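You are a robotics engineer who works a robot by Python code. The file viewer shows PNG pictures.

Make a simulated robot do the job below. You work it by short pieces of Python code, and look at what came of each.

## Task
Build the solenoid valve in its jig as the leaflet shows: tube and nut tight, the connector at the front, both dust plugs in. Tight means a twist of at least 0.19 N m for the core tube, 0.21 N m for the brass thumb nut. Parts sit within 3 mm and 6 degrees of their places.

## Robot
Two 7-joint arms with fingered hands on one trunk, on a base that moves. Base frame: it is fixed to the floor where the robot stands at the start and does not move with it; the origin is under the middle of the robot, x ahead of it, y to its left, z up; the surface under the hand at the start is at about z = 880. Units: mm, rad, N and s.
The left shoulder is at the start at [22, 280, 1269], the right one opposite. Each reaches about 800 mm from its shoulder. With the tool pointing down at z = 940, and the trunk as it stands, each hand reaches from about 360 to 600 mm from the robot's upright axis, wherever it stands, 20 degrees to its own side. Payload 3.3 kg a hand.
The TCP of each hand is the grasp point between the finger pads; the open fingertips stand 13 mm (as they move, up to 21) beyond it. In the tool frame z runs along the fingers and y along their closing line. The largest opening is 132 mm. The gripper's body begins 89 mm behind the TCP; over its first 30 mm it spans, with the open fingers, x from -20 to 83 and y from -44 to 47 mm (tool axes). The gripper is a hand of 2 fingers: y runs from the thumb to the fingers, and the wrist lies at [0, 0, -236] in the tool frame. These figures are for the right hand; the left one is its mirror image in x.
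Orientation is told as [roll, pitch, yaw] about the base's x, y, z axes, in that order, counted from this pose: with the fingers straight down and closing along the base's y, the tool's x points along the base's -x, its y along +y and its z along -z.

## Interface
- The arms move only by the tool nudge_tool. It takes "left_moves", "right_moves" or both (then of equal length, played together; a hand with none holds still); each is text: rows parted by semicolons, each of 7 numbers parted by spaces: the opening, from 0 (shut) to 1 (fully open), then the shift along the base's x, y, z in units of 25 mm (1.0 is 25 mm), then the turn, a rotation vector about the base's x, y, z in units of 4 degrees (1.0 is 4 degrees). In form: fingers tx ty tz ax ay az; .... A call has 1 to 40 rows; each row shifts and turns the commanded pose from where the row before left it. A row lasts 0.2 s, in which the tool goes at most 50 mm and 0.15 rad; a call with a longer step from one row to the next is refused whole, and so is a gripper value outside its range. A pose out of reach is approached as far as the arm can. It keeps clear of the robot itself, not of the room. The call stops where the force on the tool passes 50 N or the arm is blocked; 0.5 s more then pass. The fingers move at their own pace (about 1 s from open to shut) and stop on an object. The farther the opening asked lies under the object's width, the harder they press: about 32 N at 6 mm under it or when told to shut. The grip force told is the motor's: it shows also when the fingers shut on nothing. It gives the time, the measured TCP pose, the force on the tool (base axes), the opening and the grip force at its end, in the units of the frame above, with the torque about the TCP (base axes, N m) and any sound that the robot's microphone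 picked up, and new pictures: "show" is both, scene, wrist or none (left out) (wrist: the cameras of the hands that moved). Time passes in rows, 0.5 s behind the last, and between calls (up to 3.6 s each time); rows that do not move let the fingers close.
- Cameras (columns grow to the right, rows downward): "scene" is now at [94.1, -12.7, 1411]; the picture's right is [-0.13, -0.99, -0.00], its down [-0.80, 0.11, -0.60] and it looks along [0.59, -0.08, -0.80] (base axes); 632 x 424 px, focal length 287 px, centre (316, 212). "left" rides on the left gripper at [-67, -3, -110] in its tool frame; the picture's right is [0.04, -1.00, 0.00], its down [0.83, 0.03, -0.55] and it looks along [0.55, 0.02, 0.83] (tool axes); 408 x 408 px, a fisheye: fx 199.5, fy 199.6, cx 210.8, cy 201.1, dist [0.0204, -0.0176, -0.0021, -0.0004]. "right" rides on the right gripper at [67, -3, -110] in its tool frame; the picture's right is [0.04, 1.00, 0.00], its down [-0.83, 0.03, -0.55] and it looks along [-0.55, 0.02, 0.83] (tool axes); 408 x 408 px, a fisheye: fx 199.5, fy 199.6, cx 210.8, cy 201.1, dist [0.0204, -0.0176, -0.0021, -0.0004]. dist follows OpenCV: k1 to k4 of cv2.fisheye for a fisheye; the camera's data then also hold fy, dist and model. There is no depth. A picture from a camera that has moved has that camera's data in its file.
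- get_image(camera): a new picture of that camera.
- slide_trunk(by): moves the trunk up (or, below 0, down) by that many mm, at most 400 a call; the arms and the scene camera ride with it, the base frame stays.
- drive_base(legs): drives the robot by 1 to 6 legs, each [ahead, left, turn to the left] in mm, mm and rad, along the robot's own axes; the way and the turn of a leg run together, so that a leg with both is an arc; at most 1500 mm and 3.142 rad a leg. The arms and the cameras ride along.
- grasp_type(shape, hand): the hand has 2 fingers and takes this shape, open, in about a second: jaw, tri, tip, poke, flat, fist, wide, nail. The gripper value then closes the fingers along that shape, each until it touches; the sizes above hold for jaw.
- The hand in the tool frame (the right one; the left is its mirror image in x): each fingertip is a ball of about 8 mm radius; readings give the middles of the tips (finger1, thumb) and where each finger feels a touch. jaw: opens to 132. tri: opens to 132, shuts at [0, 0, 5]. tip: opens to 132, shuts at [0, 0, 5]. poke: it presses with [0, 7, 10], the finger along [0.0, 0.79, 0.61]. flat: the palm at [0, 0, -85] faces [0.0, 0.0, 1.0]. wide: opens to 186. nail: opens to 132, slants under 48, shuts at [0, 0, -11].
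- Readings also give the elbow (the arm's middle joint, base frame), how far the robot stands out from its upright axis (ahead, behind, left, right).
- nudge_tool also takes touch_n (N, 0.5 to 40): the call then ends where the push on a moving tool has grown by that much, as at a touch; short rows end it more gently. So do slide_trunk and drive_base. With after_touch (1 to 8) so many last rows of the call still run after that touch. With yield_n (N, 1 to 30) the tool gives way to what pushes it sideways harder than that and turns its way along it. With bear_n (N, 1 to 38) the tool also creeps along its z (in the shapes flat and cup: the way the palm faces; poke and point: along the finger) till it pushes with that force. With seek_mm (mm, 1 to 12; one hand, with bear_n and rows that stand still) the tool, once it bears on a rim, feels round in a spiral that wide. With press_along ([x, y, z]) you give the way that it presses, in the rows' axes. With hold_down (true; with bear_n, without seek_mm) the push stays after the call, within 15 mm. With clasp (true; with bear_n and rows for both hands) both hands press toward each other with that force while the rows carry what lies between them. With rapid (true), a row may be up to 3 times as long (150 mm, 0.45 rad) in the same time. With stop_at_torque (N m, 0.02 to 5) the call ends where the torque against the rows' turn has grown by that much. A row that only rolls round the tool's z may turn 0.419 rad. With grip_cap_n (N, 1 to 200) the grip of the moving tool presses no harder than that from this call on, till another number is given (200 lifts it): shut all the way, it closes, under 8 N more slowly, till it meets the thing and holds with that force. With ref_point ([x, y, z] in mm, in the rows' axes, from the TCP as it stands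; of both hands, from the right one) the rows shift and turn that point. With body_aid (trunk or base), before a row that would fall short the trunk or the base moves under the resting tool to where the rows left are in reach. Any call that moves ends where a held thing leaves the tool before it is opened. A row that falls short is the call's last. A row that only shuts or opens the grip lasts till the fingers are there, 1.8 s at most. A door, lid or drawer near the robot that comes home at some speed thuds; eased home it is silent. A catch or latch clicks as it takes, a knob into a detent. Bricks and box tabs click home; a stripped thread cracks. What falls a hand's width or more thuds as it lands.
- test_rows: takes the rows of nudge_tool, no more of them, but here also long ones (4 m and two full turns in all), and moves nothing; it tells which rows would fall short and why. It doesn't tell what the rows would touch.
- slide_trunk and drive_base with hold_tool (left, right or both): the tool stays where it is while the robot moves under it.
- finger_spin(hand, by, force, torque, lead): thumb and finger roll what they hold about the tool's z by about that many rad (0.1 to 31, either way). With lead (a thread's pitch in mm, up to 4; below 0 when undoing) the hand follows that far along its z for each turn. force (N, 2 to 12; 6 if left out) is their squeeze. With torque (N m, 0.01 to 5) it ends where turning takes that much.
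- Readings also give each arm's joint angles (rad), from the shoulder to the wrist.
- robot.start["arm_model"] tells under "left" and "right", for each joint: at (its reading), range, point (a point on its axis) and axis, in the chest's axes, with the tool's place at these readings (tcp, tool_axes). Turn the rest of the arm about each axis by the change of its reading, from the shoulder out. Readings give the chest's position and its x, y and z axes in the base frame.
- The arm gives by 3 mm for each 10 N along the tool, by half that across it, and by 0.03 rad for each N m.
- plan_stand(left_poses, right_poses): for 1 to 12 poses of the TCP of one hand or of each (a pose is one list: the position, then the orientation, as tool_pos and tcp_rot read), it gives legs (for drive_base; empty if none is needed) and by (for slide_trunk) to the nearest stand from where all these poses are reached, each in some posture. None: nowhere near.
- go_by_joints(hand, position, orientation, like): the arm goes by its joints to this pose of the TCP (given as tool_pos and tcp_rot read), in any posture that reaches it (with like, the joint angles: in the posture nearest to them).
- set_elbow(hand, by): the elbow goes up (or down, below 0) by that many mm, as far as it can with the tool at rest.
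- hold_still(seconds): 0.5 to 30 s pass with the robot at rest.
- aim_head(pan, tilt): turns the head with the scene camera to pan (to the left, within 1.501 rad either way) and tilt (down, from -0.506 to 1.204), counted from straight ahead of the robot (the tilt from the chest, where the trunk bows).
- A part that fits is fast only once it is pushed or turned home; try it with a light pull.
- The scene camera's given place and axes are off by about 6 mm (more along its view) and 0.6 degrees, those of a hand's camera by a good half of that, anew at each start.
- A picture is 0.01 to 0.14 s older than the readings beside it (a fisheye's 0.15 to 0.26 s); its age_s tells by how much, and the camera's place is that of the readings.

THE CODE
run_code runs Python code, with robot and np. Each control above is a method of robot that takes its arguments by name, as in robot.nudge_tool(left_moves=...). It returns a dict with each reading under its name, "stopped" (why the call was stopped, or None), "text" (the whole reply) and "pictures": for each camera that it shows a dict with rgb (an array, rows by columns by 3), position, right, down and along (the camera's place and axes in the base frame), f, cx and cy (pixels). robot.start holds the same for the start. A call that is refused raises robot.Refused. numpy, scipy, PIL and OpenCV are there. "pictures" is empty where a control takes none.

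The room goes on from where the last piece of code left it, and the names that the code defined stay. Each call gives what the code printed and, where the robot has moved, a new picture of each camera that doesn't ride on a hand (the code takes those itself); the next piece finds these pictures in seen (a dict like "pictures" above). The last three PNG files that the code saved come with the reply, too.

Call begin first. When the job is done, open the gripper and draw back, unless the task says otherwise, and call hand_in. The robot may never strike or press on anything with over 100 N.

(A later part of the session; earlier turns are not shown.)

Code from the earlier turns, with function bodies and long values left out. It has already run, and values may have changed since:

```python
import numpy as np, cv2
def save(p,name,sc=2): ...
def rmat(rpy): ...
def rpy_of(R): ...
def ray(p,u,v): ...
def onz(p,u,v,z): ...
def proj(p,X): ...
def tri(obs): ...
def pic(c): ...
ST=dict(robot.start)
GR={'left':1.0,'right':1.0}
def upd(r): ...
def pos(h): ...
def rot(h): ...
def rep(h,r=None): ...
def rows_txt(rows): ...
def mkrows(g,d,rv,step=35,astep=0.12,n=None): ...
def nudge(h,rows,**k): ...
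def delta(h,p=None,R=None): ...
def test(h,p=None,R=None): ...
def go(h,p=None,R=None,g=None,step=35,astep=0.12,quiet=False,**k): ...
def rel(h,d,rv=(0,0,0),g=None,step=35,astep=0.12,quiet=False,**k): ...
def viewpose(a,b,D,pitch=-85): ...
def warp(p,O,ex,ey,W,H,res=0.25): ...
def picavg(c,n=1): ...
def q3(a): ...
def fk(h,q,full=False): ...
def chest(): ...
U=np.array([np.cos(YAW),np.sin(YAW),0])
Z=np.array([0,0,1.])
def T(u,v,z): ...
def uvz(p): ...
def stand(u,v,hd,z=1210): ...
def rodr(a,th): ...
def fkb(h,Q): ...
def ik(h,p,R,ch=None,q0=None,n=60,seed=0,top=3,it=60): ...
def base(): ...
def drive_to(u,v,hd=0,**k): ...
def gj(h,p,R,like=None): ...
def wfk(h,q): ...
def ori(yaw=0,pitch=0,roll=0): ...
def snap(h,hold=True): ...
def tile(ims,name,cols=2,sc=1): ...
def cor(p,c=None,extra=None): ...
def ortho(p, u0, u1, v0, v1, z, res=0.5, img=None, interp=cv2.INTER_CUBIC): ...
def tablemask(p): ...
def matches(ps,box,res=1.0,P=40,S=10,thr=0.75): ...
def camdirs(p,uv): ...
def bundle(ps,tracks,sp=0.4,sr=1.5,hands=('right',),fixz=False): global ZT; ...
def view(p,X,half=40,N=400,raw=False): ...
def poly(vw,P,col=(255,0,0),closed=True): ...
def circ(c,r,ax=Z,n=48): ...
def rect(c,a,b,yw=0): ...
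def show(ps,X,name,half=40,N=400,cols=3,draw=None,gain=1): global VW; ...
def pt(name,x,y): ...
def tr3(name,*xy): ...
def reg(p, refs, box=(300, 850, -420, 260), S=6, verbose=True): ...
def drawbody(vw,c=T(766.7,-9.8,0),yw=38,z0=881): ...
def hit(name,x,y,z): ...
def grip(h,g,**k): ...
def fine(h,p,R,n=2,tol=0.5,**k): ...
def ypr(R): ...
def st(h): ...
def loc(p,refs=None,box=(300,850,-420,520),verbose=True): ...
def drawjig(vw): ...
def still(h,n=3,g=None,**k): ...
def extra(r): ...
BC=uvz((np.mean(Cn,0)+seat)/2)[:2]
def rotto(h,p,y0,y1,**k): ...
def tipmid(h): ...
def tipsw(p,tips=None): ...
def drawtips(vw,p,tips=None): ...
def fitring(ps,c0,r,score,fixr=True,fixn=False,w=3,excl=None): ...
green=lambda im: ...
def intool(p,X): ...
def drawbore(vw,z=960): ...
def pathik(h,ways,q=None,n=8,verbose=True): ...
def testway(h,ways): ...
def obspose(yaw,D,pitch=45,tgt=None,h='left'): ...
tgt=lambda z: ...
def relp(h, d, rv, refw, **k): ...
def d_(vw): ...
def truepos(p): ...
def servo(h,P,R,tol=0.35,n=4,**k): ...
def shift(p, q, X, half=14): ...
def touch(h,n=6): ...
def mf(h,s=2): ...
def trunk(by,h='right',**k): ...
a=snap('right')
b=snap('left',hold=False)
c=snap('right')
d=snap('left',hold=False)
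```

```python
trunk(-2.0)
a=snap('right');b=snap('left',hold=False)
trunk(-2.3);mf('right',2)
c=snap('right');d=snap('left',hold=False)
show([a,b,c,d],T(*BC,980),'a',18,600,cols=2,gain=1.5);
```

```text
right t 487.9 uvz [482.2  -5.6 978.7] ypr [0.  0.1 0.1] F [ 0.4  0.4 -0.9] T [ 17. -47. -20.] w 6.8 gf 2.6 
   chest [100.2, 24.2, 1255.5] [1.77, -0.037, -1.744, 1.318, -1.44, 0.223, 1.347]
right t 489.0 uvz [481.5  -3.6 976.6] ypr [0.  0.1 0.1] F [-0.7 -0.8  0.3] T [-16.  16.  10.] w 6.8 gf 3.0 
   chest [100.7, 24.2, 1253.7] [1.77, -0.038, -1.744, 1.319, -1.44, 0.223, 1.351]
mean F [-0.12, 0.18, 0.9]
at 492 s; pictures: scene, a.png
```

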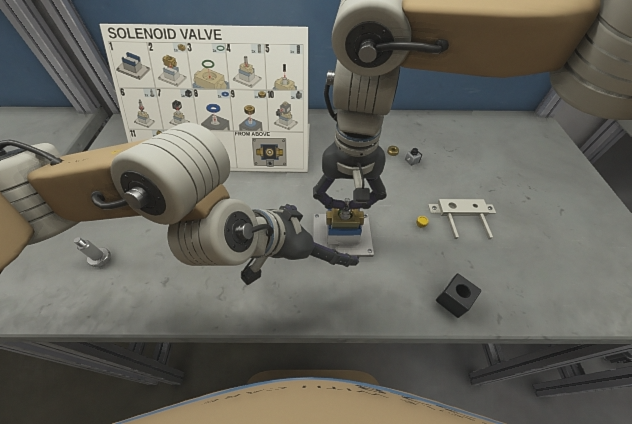

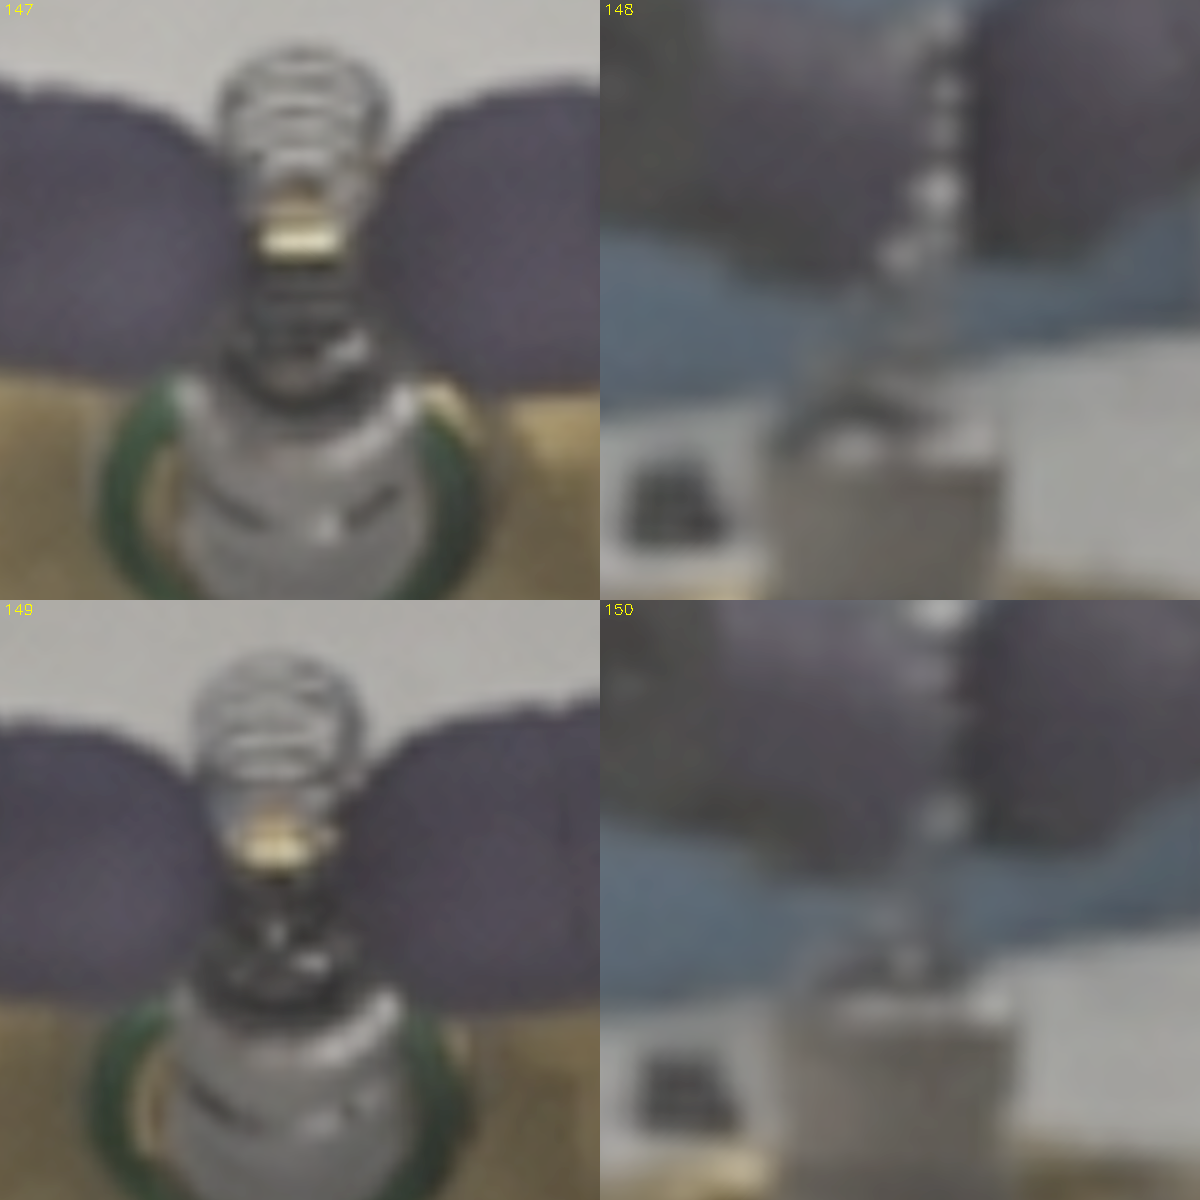

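```python
rel('right',T(-1.2,-0.8,0),step=0.3,quiet=True);st('right');mf('right',2)
c=snap('right');d=snap('left',hold=False);touch('right',3)
show([c,d],T(*BC,980),'a',18,600,cols=2,gain=1.5);
```

```text
right t 492.8 uvz [481.9  -6.  976.7] ypr [0.  0.1 0.1] F [ 0.5 -0.8 -0.6] T [  0.   0. -10.] w 0.1 gf 2.6 stopped in row 5 (right hand): the held thing left the tool; the commanded pose is now the measured one
mean F [0.3, 0.01, -0.33]
no touch None None
at 496 s; pictures: scene, a.png
```

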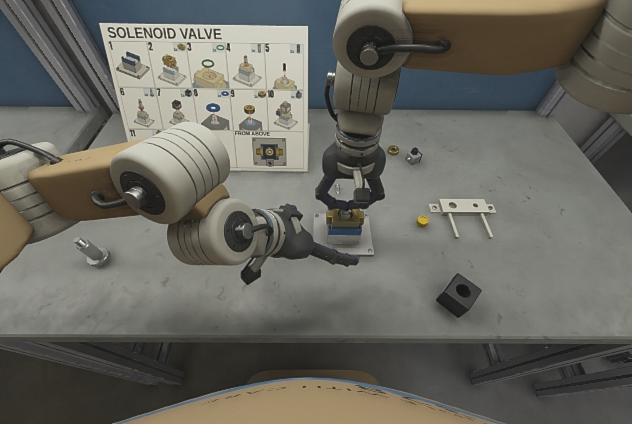

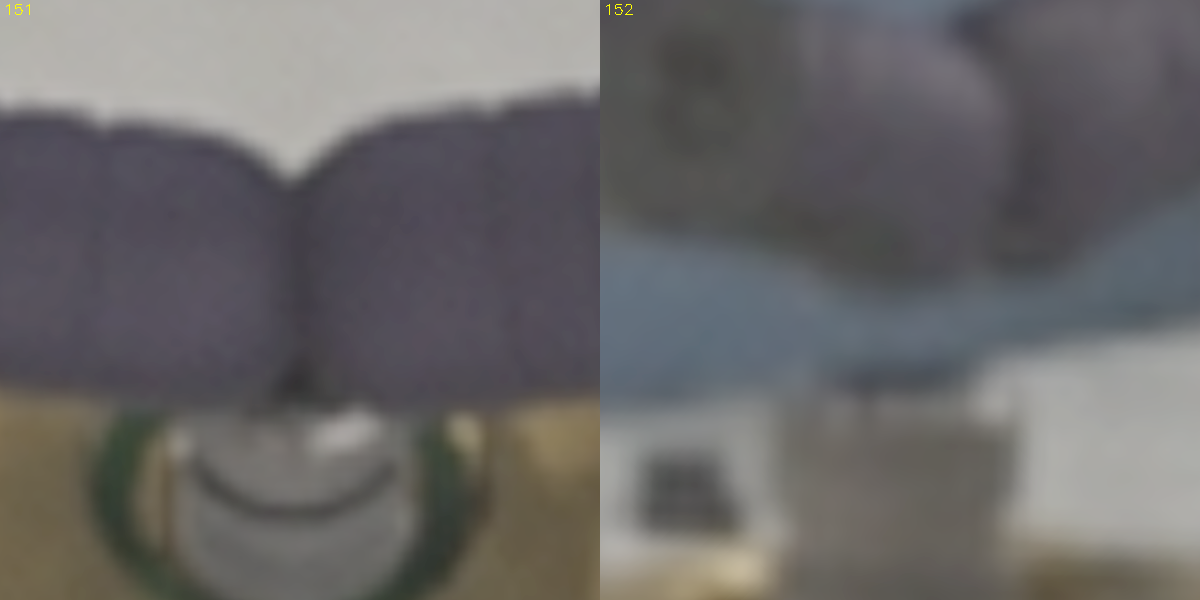

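```python
go('right',T(484,-4,1000),ori(0),g=0.33,step=10,quiet=True)
p_,R_=obspose(110,200,pitch=35,tgt=T(*BC,1020));go('left',p_,R_,quiet=True)
go('right',T(505,-4.6,990),ori(0,22),quiet=True);a=loc(snap('right'))
go('right',T(484,15,992),ori(90,22),quiet=True);b=loc(snap('right'))
show([a,b],T(*BC,973),'b',16,600)
go('right',T(560,-10,1010),ori(30),quiet=True)
VS=[]
for (u,v,z,yw,pc) in[(600,0,985,0,-5),(600,-20,960,90,0)]:
    go('right',T(u,v,z),ori(yw,pc),quiet=True);VS.append(loc(snap('right')))
print(uvz(onz(seen['scene'],338,189,885)))
show(VS,T(610,5,885),'a',45,600);
```

```text
loc 153 88 read [494.9  -2.8 994.7] true-read [ 0.2  0.4 -0.6] ex [ 0.4  0.   0.7  0.9 -0.5  2. ]
loc 154 91 read [494.9  -2.5 994.5] true-read [ 0.6  0.5 -0.9] ex [ 0.3  0.1  1.1 -0.7  1.  -0.5]
loc 155 86 read [508.8  -5.6 997.5] true-read [ 0.6 -0.5  0.8] ex [-0.4  0.7 -0.5 -0.8 -1.5  0.1]
loc 156 89 read [508.8  -5.5 997.5] true-read [ 0.8 -0.5  0.8] ex [-0.4  0.9 -0.5  0.  -1.5 -0.2]
[624.3   1.7 885. ]
at 506 s; pictures: scene, b.png, a.png
```

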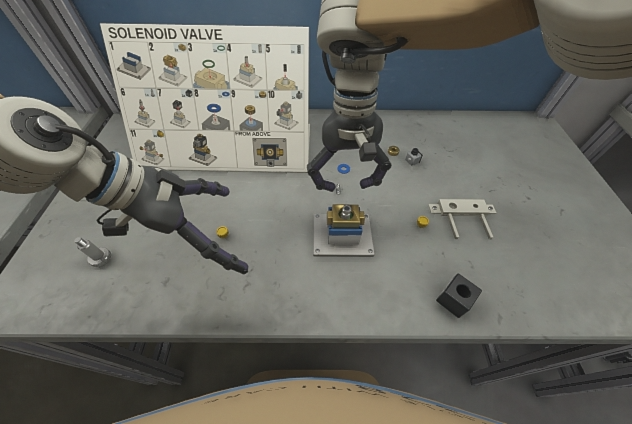

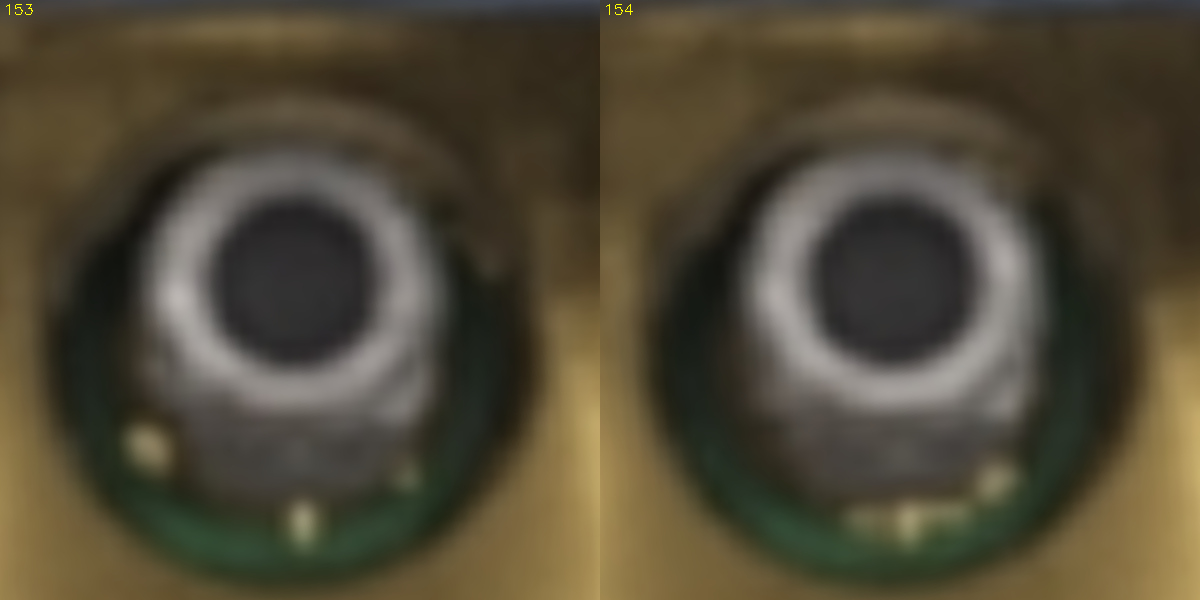

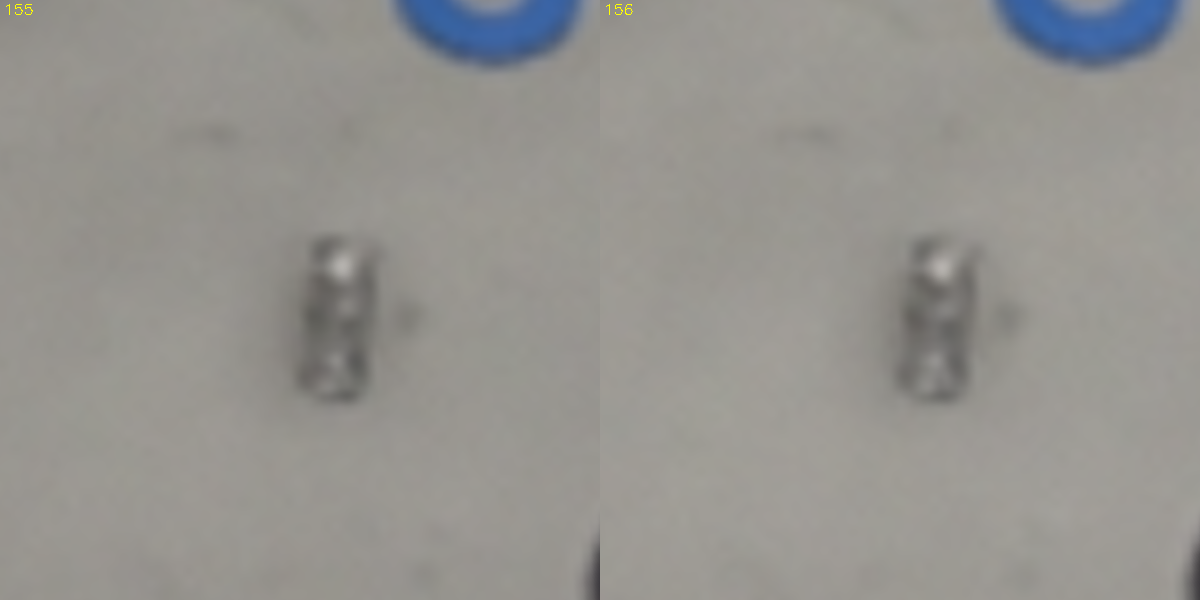

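```python
st('right');print(ST['right_joint angles'],ST['left_joint angles'],ST['chest position'])
test('right',T(560,-10,1010),ori(30))
r=go('right',T(520,-80,1010),ori(0));print(r['text'])
```

```text
right t 505.6 uvz [508.8  -5.5 997.5] ypr [7.6 9.4 0.2] F [-0.6 -1.2 -0.8] T [-13.   6.  50.] w 41.9 gf 0.1 
[1.986, -0.284, -2.365, 0.993, -1.028, 0.948, 1.18] [1.422, 0.859, -1.248, 2.358, -1.196, -0.096, 0.25] [101.2, 25.4, 1253.3]
right hand would fall short: row 1, 2, 3, 4 (row 1: the arm would meet the robot's body; short by 13.0 mm and 0.105 rad; another posture of the arm reaches the last pose; with body_aid the robot looks for a place from which the rows are in reach)
right fingertips at the last pose, as now bent (base frame): [[519.0, -166.0, 1022.0], [530.0, -225.0, 1022.0]]
right t 507.3 pos [464.7, -249.0, 1011.3] rot [-0.003, 0.003, -0.334] F [0.5, -0.3, 0.0] T [0.04, 0.03, -0.02] w 41.9 gf 0.0 stop None
time: 507.3
left_tool_pos: [452.0, 33.9, 1019.8]
left_tcp_rot: [-0.002, 0.615, 1.581]
left_ft_force: [-0.2, 0.0, 0.8]
left_wrist_torque: [-0.03, 0.01, 0.03]
left_gripper_width: 132.2
left_gripper_force: 0.1
left_shape: jaw
left_fingertips: [[0.1, 73.4, 6.1], [0.3, -75.2, 4.6]]
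left_joint angles: [1.422, 0.86, -1.248, 2.358, -1.194, -0.096, 0.246]
left_elbow: [475.8, 405.6, 1229.5]
right_tool_pos: [464.7, -249.0, 1011.3]
right_tcp_rot: [-0.003, 0.003, -0.334]
right_ft_force: [0.5, -0.3, 0.0]
right_wrist_torque: [0.04, 0.03, -0.02]
right_gripper_width: 41.9
right_gripper_force: 0.0
right_shape: nail
right_fingertips: [[-0.6, 30.2, -11.0], [0.0, -29.0, -11.8]]
right_joint angles: [2.063, 0.077, -2.18, 1.421, -1.075, 0.553, 1.326]
right_elbow: [271.1, -334.4, 1376.7]
right joints allow a turn about the tool's z of: [1.745, -4.538]
trunk travel left (down, up): [-535.0, 226.0]
robot x, y, heading: [95.7, 25.9, -0.342]
stands out: [487.0, 294.0, 552.0, 347.0]
chest position: [101.7, 25.5, 1253.3]
chest axes: [[0.9411, -0.3376, -0.0166], [0.3376, 0.9413, -0.001], [0.016, -0.0047, 0.9999]]
head pan, tilt: [-0.002, 0.927]
at 507 s; pictures: scene
```

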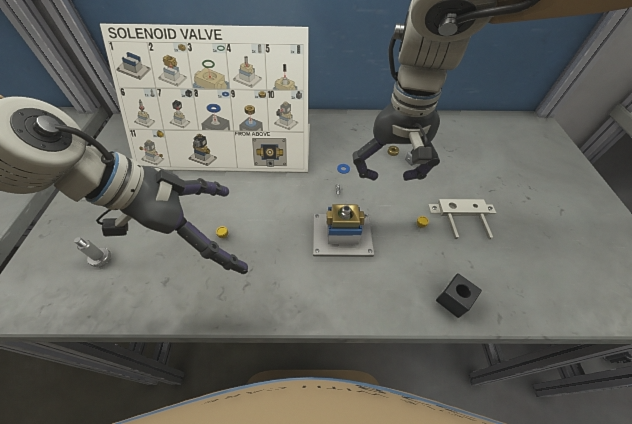

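```python
_nudge=nudge
def nudge(h,rows,**k):
    r=robot.nudge_tool(**{h+'_moves':rows_txt(rows)},**k); upd(r); GR[h]=rows[-1][0]
    if r['stopped']: print('!!',r['stopped'])
    return r
go('left',T(420,280,1060),ori(100,25),quiet=True)
r=drive_to(100,140,0);st('right')
VS=[]
for (u,v,z,yw,pc) in[(590,-10,1010,60,0),(605,-10,960,120,0),(605,0,935,180,0)]:
    go('right',T(u,v,z),ori(yw,pc),g=21/132,quiet=True);VS.append(loc(snap('right')))
print(ST['right_joint angles'])
show(VS,T(605,0,885),'a',22,450);
```

```text
base [ 96.3 136.3] -0.1 None
right t 509.8 uvz [ 537.9   -2.9 1010.6] ypr [ 0.2 -0.3  0.4] F [-0.1 -0.7 -0.4] T [13. -6.  0.] w 41.9 gf 0.0 
loc 157 36 read [ 592.6   -5.6 1009.6] true-read [-0.1 -0.4  0.4] ex [-0.1 -0.1 -0.5 -0.1  0.6 -0.7]
loc 158 20 read [604.2  -9.9 961.4] true-read [ 0.  -0.1 -0.1] ex [-0.  -0.2  0.  -0.6  0.7 -1.6]
loc: few 2
[1.796, -0.115, -2.367, 0.859, -1.018, 0.674, -2.061]
at 518 s; pictures: scene, a.png
```

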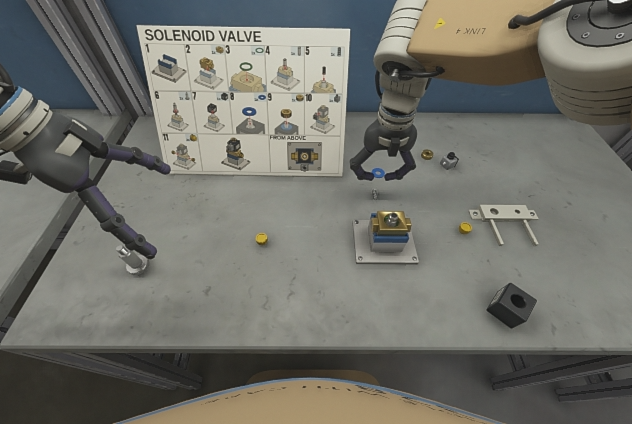

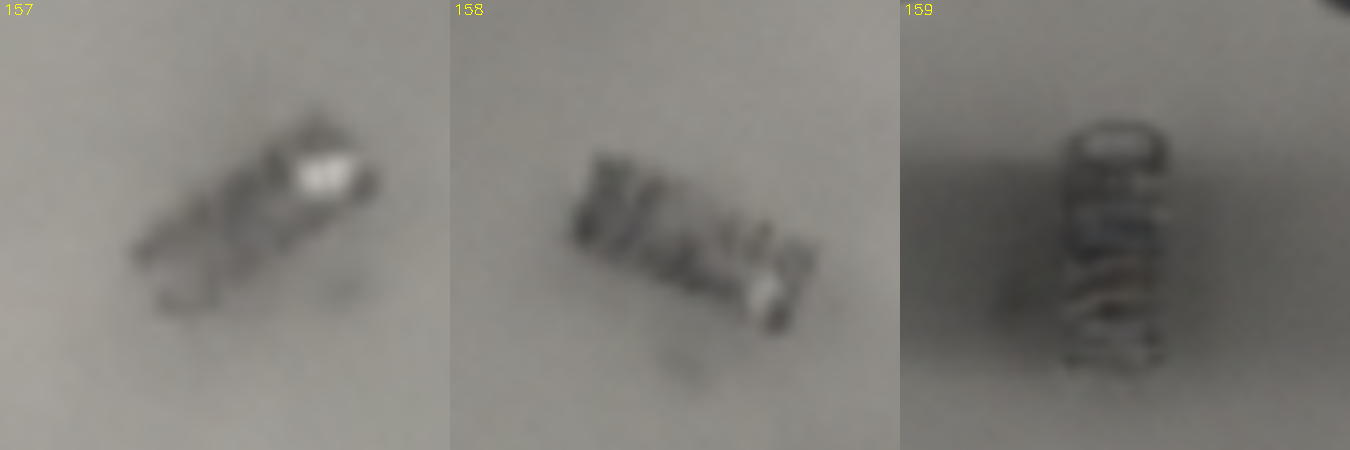

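```python
s1=tr3('a',(152,284),(586,197),(1116,138));s2=tr3('a',(347,152),(795,290),(1113,352))
d=uvz(s2-s1);yw=np.degrees(np.arctan2(d[1],d[0]));print(np.linalg.norm(d),yw)
Rg=ori(180+yw);pg=s2-(s2-s1)/np.linalg.norm(d)*6.5;pg[2]=0;pg=pg-Rg@np.array([0,-0.8,0])
go('right',pg+Z*895,Rg,step=12,quiet=True);go('right',pg+Z*881,Rg,step=5,quiet=True);st('right')
r=still('right',6,bear_n=2.5);st('right');extra(r)
a=snap('right',hold=False)
tile([view(p,p['tp']+Z*6,25,600) for p in[a]],'a',3)
```

```text
[595.8  -1.1 885.1] err [ 2.1  2.   0.  -1.9  1.1  0.2]
[618.6  -1.1 886.4] err [-2.8  0.6  2.1 -2.1 -3.9  1.6]
22.84880713147651 0.054421043783543795
right t 520.9 uvz [611.4  -0.1 883.1] ypr [-180.    -0.1   -0.1] F [ 0.1 -0.3 -0.5] T [-16.  16.  20.] w 21.5 gf 0.0 
right t 522.6 uvz [612.5  -1.  878.8] ypr [-180.    -0.1    0. ] F [-0.7  0.4  0.1] T [-13.   6. -30.] w 21.5 gf 0.0 
   | left_mean force: [-0.02, -0.18, -0.03]
   | right_mean force: [0.16, -0.24, 0.23]
at 523 s; pictures: scene, a.png
```

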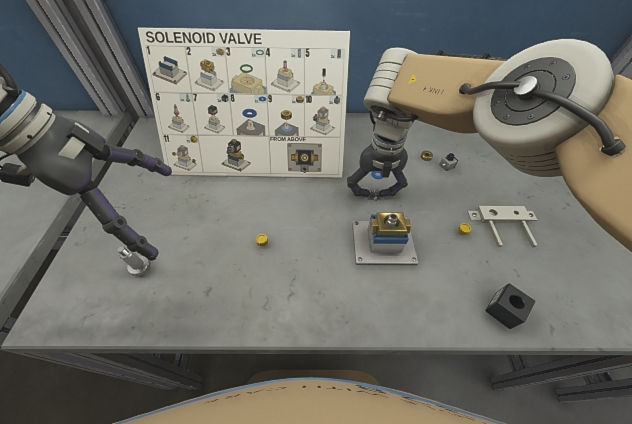

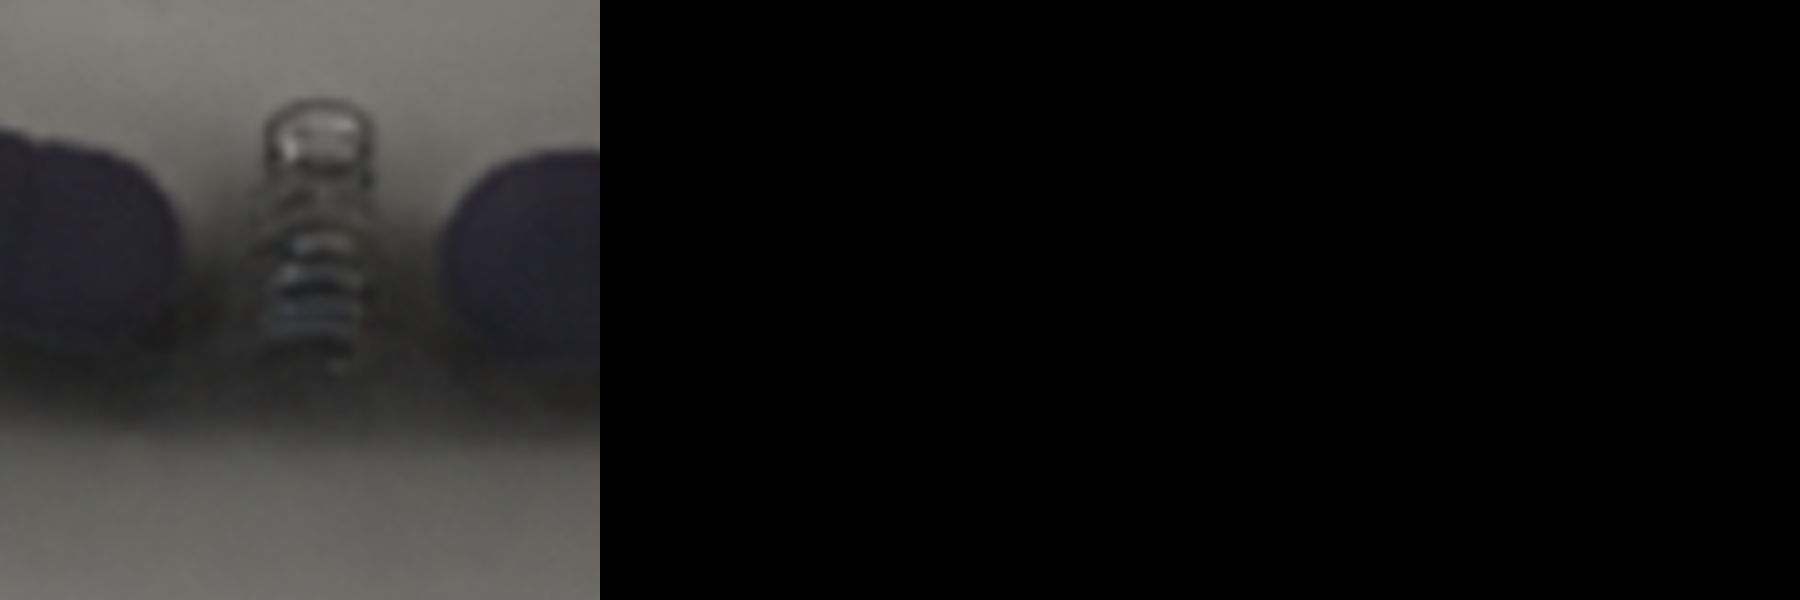

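```python
r=still('right',6,bear_n=3);st('right');extra(r)
r=still('right',8,g=0,bear_n=3,grip_cap_n=5);st('right');extra(r);touch('right',4)
out=[snap('right',hold=False)]
rel('right',[0,0,3],step=1,quiet=True);st('right');touch('right',4);out.append(snap('right',hold=False))
for f in(8,12):
    r=still('right',8,g=0,grip_cap_n=f);st('right');touch('right',4);out.append(snap('right',hold=False))
    if r['stopped']: break
tile([view(p,p['tp']+Z*6,25,600)['rgb']**1 for p in out],'a',2)
```

```text
right t 524.2 uvz [611.6  -2.6 877.1] ypr [-180.    -0.1    0. ] F [ 0.2 -1.1  3.8] T [  9.   3. -20.] w 20.8 gf 0.0 
   | left_mean force: [-0.06, 0.04, -0.02]
   | right_mean force: [-0.35, -0.2, 2.42]
   | right_touch: [[0.0, 16.1, -2.8], [0.1, -18.8, -3.6]]
right t 526.0 uvz [612.5  -0.4 876. ] ypr [-180.    -0.1    0. ] F [-0.1 -0.8  4.9] T [13. -6. 10.] w 7.2 gf 4.9 
   | left_mean force: [0.1, 0.03, 0.03]
   | right_mean force: [0.05, -0.1, 2.5]
   | right_touch: [[-0.2, 6.0, -7.8], [0.7, -7.7, -8.8]]
t 527.2 touch [[-0.02, 6.0, -8.0], [0.32, -6.75, -8.85]] n 4 w 7.4 tips [[-0.3, 9.3, -11.8], [-0.4, -11.7, -13.4]]
right t 528.0 uvz [613.   -0.5 877.6] ypr [-180.    -0.1   -0.1] F [-0.2  0.2  0.3] T [ 9.  3. 10.] w 6.9 gf 4.8 
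t 529.2 touch [[0.18, 2.82, -10.35], [-0.25, -6.25, -10.07]] n 4 w 6.9 tips [[-0.1, 10.1, -11.9], [0.5, -12.1, -11.7]]
right t 530.9 uvz [613.   -0.5 877.5] ypr [-180.    -0.1    0. ] F [-0.4  0.8  1.2] T [9. 3. 0.] w 4.5 gf 7.9 
t 532.1 touch [[0.35, 3.92, -9.85], [0.15, -4.9, -10.1]] n 4 w 4.5 tips [[0.0, 8.8, -10.5], [-0.2, -10.7, -11.5]]
right t 533.8 uvz [613.   -0.5 877.5] ypr [-180.    -0.1    0. ] F [ 0.5  0.7 -0.4] T [-32.  -1.  10.] w 3.1 gf 12.1 
t 535.0 touch [[-0.4, 4.03, -9.93], [0.2, -4.95, -10.2]] n 4 w 3.1 tips [[0.0, 8.8, -10.5], [-0.2, -10.7, -11.5]]
at 535 s; pictures: scene, a.png
```

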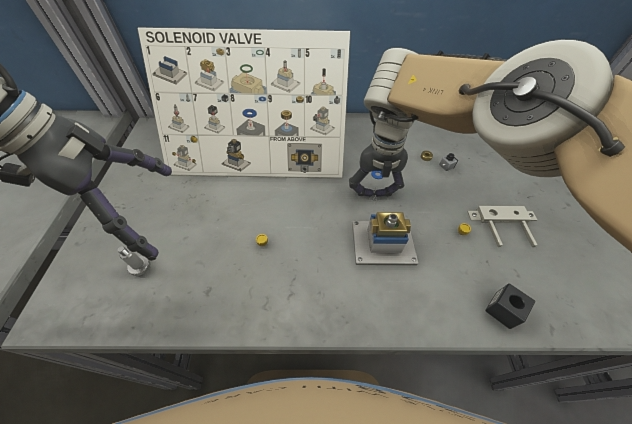

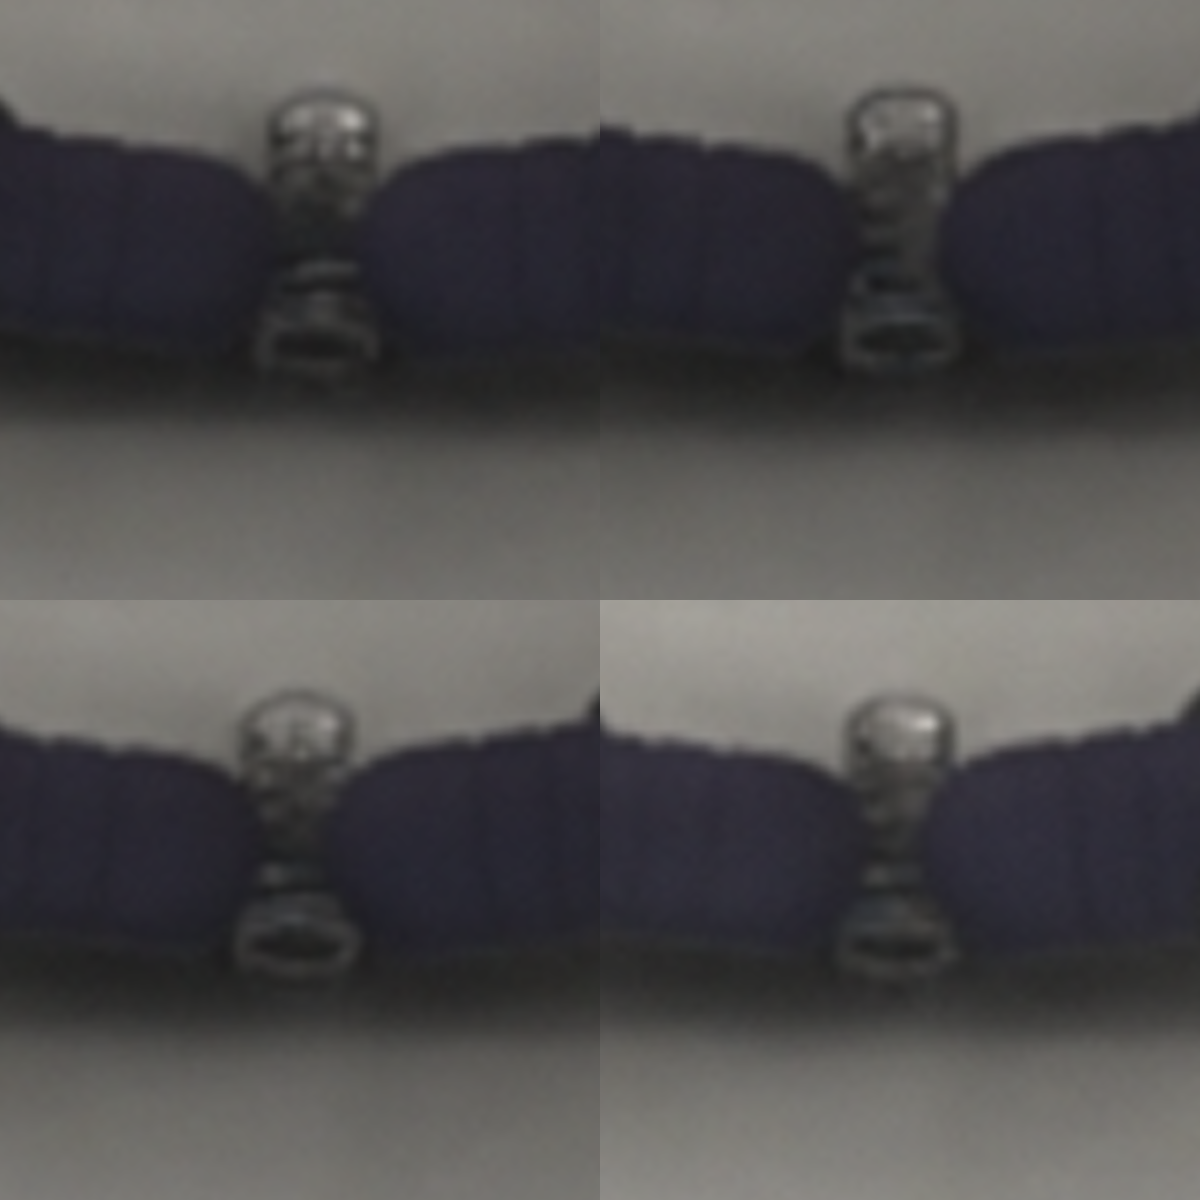

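```python
out=[]
for i in range(3):
    r=rel('right',[0,0,2.5],step=0.8,quiet=True);st('right');touch('right',5);out.append(snap('right',hold=False))
    if r['stopped']: break
for i in range(3):
    rel('right',T(0,1.5*(-1)**i,0),step=0.3,quiet=True)
touch('right',5);out.append(snap('right',hold=False))
tile([(255*(view(p,p['tp']+Z*6,25,600)['rgb']/255.)**0.6).astype(np.uint8) for p in out],'a',2)
```

```text
right t 536.1 uvz [612.3  -1.7 881.2] ypr [-180.    -0.1    0. ] F [ 0.1  0.5 -0.5] T [0. 0. 0.] w 3.1 gf 12.3 
t 537.6 touch [[0.02, 3.82, -10.02], [-0.04, -5.36, -10.06]] n 5 w 3.1 tips [[0.0, 8.8, -10.5], [-0.2, -10.7, -11.5]]
right t 538.5 uvz [610.4  -2.8 882.3] ypr [-180.    -0.1   -0.1] F [ 0.7 -0.8  0. ] T [-13.   6.  10.] w 3.1 gf 12.1 
t 540.3 touch [[-0.06, 3.9, -9.82], [-0.02, -4.7, -10.26]] n 5 w 3.1 tips [[0.0, 8.8, -10.5], [-0.2, -10.7, -11.5]]
right t 541.3 uvz [613.7  -0.8 884.2] ypr [-180.    -0.1    0. ] F [-0.3 -0.5  0.1] T [-3.  9.  0.] w 3.1 gf 12.1 
t 542.9 touch [[-0.36, 3.52, -10.0], [-0.28, -4.82, -10.18]] n 5 w 3.6 tips [[0.0, 8.8, -10.5], [-0.2, -10.7, -11.5]]
t 548.1 touch [[-0.04, 3.84, -10.1], [0.26, -5.02, -10.12]] n 5 w 3.5 tips [[0.0, 8.8, -10.5], [-0.2, -10.7, -11.5]]
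at 548 s; pictures: scene, a.png
```

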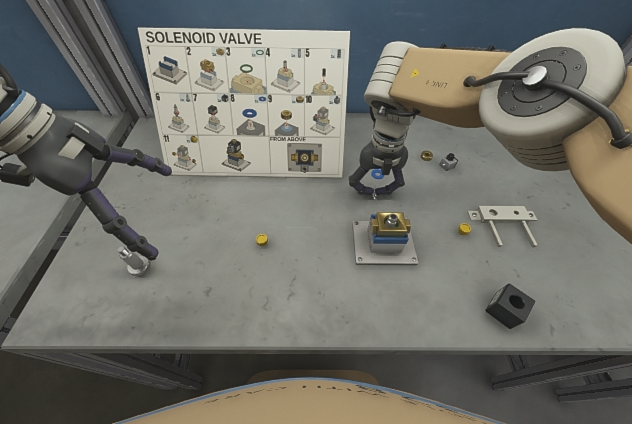

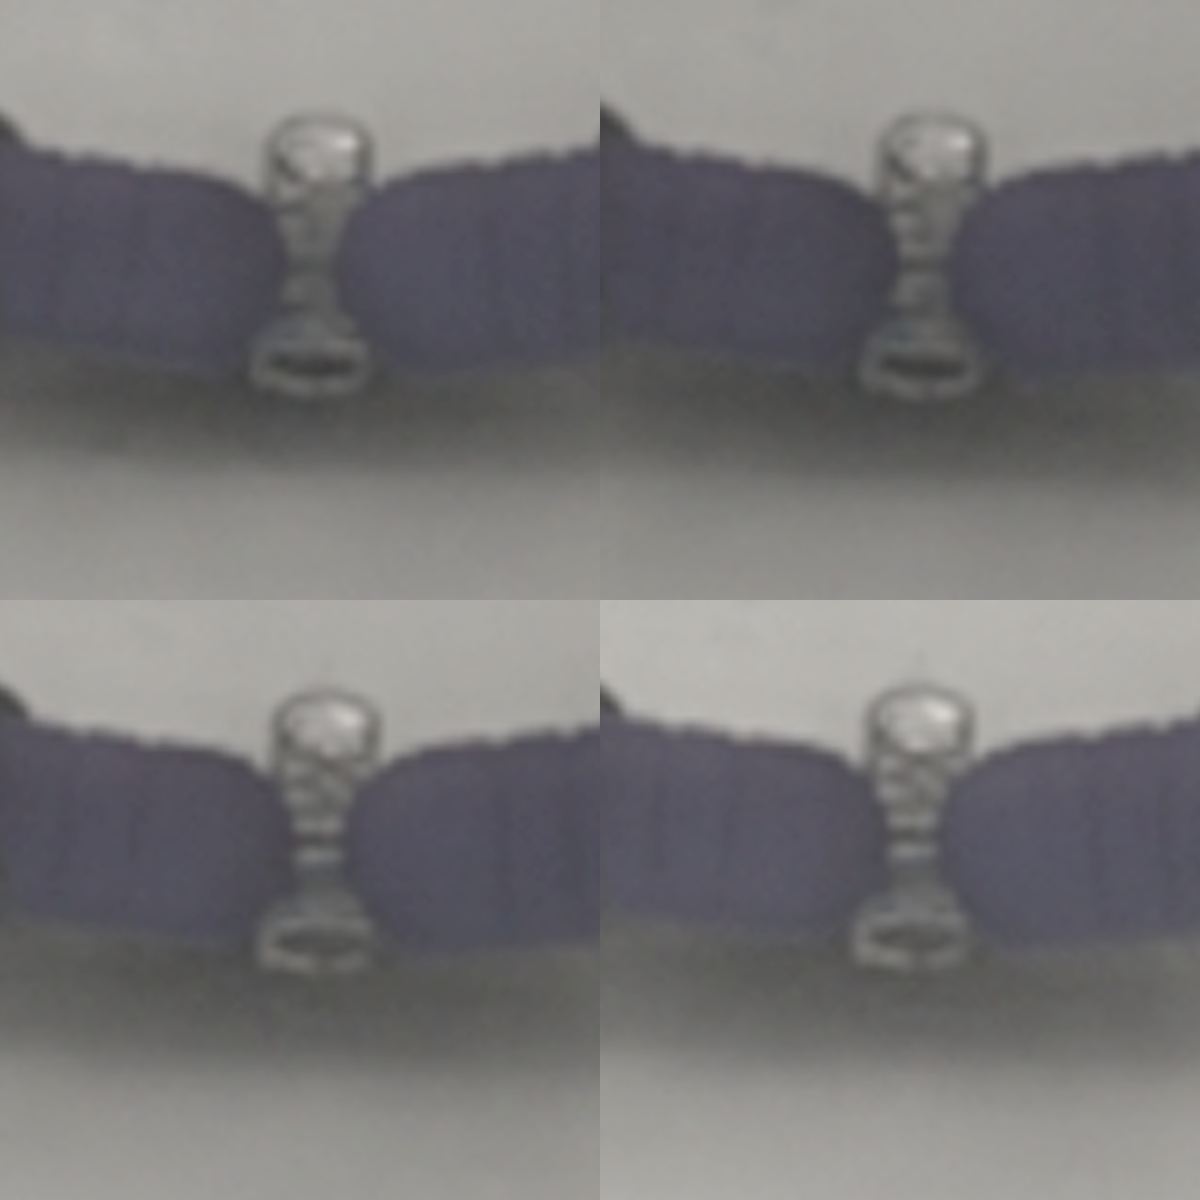

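```python
rel('right',[0,0,30],step=5,quiet=True);go('right',T(590,-10,1010),ori(170),step=20,quiet=True)
go('right',T(520,-40,1030),ori(90),step=20,quiet=True)
r=drive_to(85,55,0);st('right');touch('right',3)
for p_,R_ in[(T(484,-110,1010),ori(0,0)),(T(484,-100,1010),ori(-50,20)),(T(484,-80,1010),ori(-80,55)),(T(484,-50,1005),ori(-90,89.5))]:
    r=go('right',p_,R_,astep=0.1,quiet=True)
    if r['stopped']: break
touch('right',3)
p_,R_=obspose(140,72,pitch=44,tgt=T(*BC,972));go('left',p_+T(0,70,30),ori(120,40),quiet=True);go('left',p_,R_,quiet=True);st('left');print(ST['left_joint angles'])
Rh=ori(-90,89.5)
go('right',T(*BC,995)-Rh@np.array([0,-0.6,-9]),Rh,step=10,quiet=True);st('right');print(ST['right_joint angles'])
a=snap('right');b=snap('left',hold=False)
show([a,b],T(*BC,984),'a',22,650,gain=1.2);
```

```text
base [85.3 57.1] -0.3 None
right t 556.2 uvz [ 509.8 -120.1 1028.7] ypr [90.  -0.1 -0.1] F [-0.1  0.4  0.5] T [-19.  25. -10.] w 3.4 gf 12.2 
t 557.8 touch [[0.3, 4.37, -8.9], [0.27, -4.57, -10.5]] n 3 w 3.4 tips [[0.0, 8.8, -10.5], [-0.2, -10.7, -11.5]]
t 569.2 touch [[0.37, 2.9, -5.97], [0.0, -5.13, -7.27]] n 3 w 2.7 tips [[0.0, 7.9, -11.0], [0.7, -9.4, -11.0]]
left t 572.7 uvz [429.   41.8 970.2] ypr [140.1  44.    0.2] F [-0.3  1.6 -0.1] T [-19.  25. -10.] w 132.2 gf 0.1 
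[1.585, 0.059, -1.794, 2.225, -1.258, -0.897, 1.382]
right t 574.3 uvz [485.2   2.8 996.1] ypr [-81.9  89.6   8.1] F [-0.1 -0.7  0. ] T [  6.  13. -10.] w 2.7 gf 11.8 
[0.867, 0.71, -1.328, 1.468, -0.278, 0.805, 2.379]
at 575 s; pictures: scene, a.png
```

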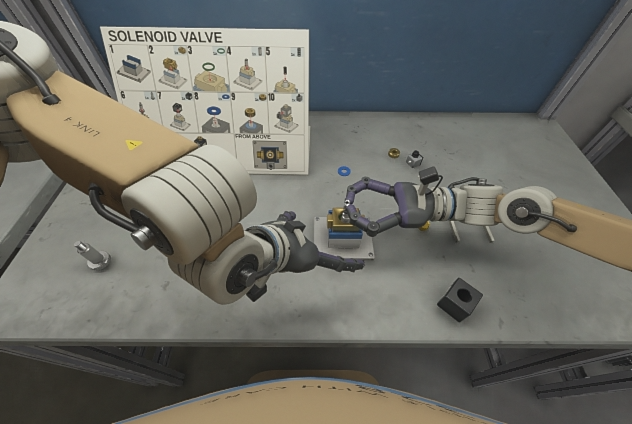

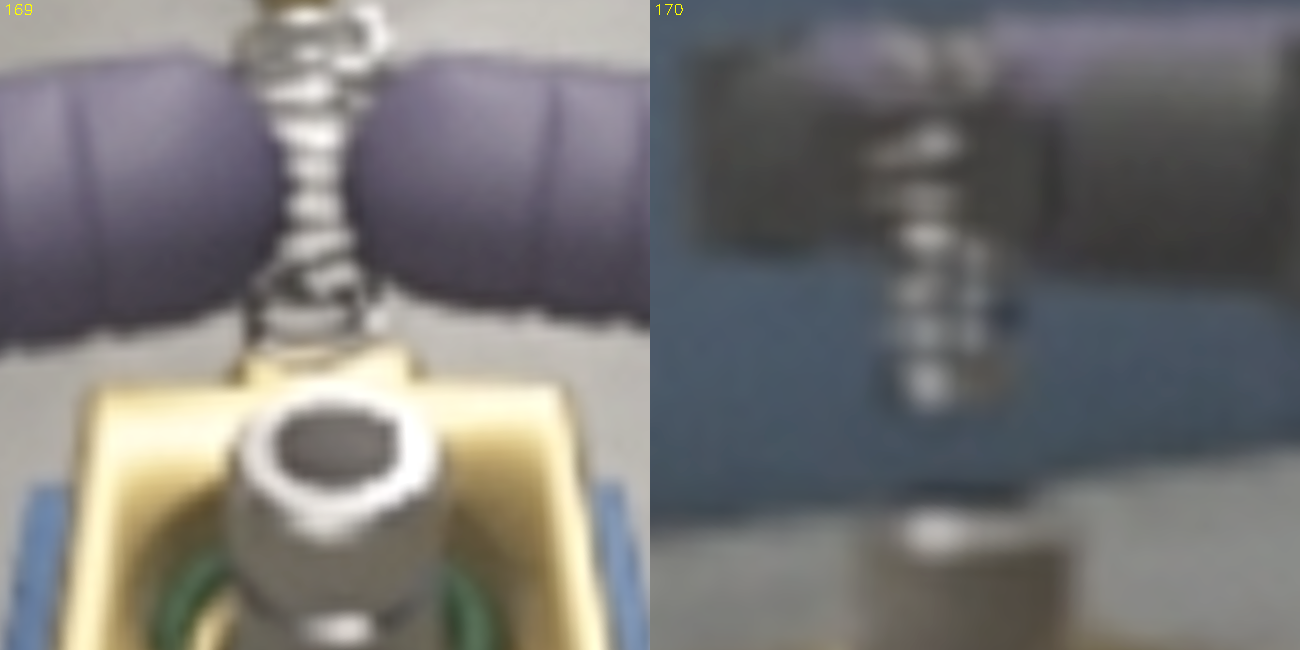

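```python
relp('right',T(1.3,-2.2,-5),U*np.radians(3),T(BC[0]-1.3,BC[1]+2.2,981),step=2);st('right')
a=snap('right');b=snap('left',hold=False);touch('right',3)
show([a,b],T(*BC,980),'a',20,650,gain=1.0);
```

```text
right t 576.0 uvz [486.3   0.9 991.6] ypr [  92.8   87.3 -177. ] F [-0.2 -0.6 -1.5] T [57. 20.  0.] w 2.7 gf 12.0 
t 578.1 touch [[0.17, 2.97, -6.17], [-0.0, -4.97, -7.87]] n 3 w 2.7 tips [[0.0, 7.9, -11.0], [-0.4, -10.8, -12.3]]
at 578 s; pictures: scene, a.png
```

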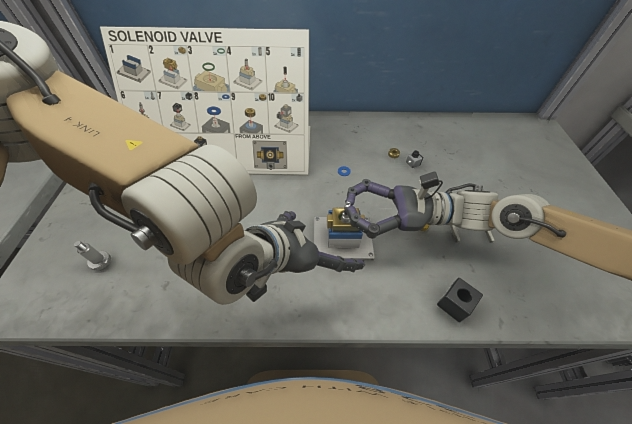

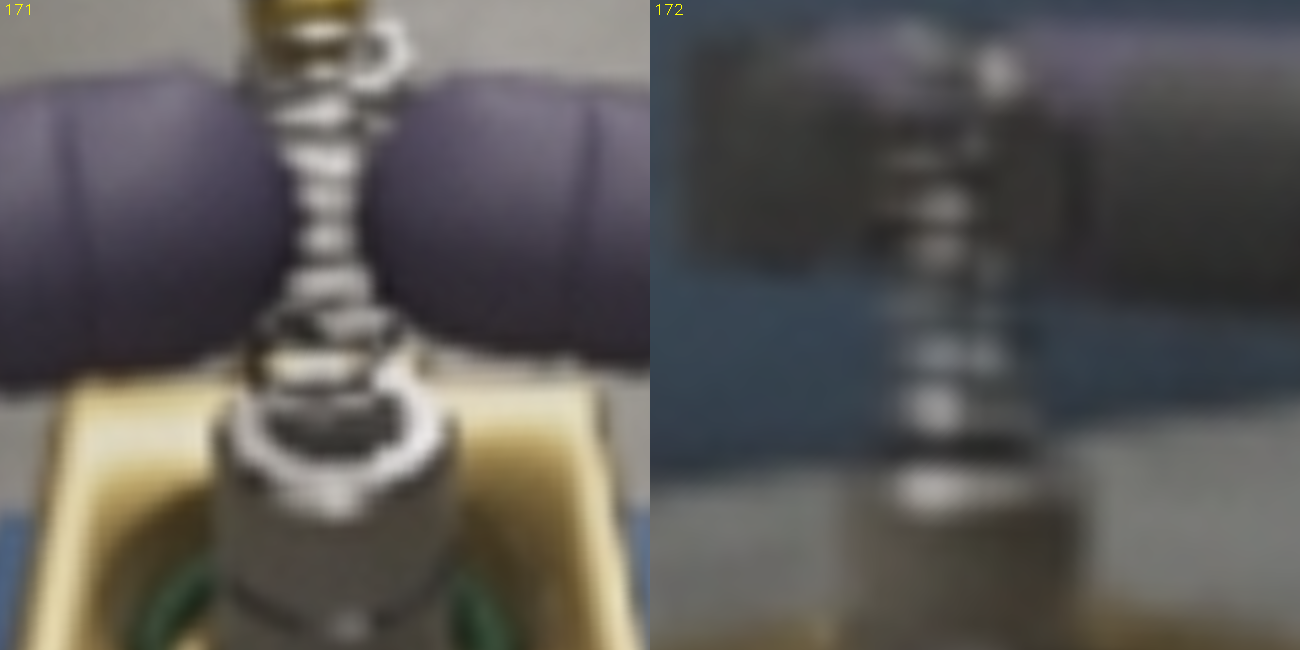

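```python
rel('right',T(0.4,-0.5,-1.5),step=0.7,quiet=True);st('right')
r=still('right',10,bear_n=2,press_along=[0,0,-1]);st('right');extra(r)
a=snap('right',hold=False);b=snap('left',hold=False)
show([a,b],T(*BC,980),'a',20,650,gain=1.0);
```

```text
right t 578.9 uvz [486.6   0.6 989.2] ypr [  92.8   87.3 -177.2] F [0.5 1.3 0. ] T [-13.  38.  30.] w 2.7 gf 12.1 
right t 581.1 uvz [487.1   0.7 988.9] ypr [  92.7   87.4 -177.2] F [0.1 0.1 2.6] T [-25. -19. -10.] w 2.1 gf 12.3 
   | left_mean force: [0.26, -0.08, 0.12]
   | right_mean force: [0.05, -0.25, 1.94]
   | right_touch: [[1.1, 2.7, -5.3], [1.0, -5.0, -6.7]]
at 581 s; pictures: scene, a.png
```

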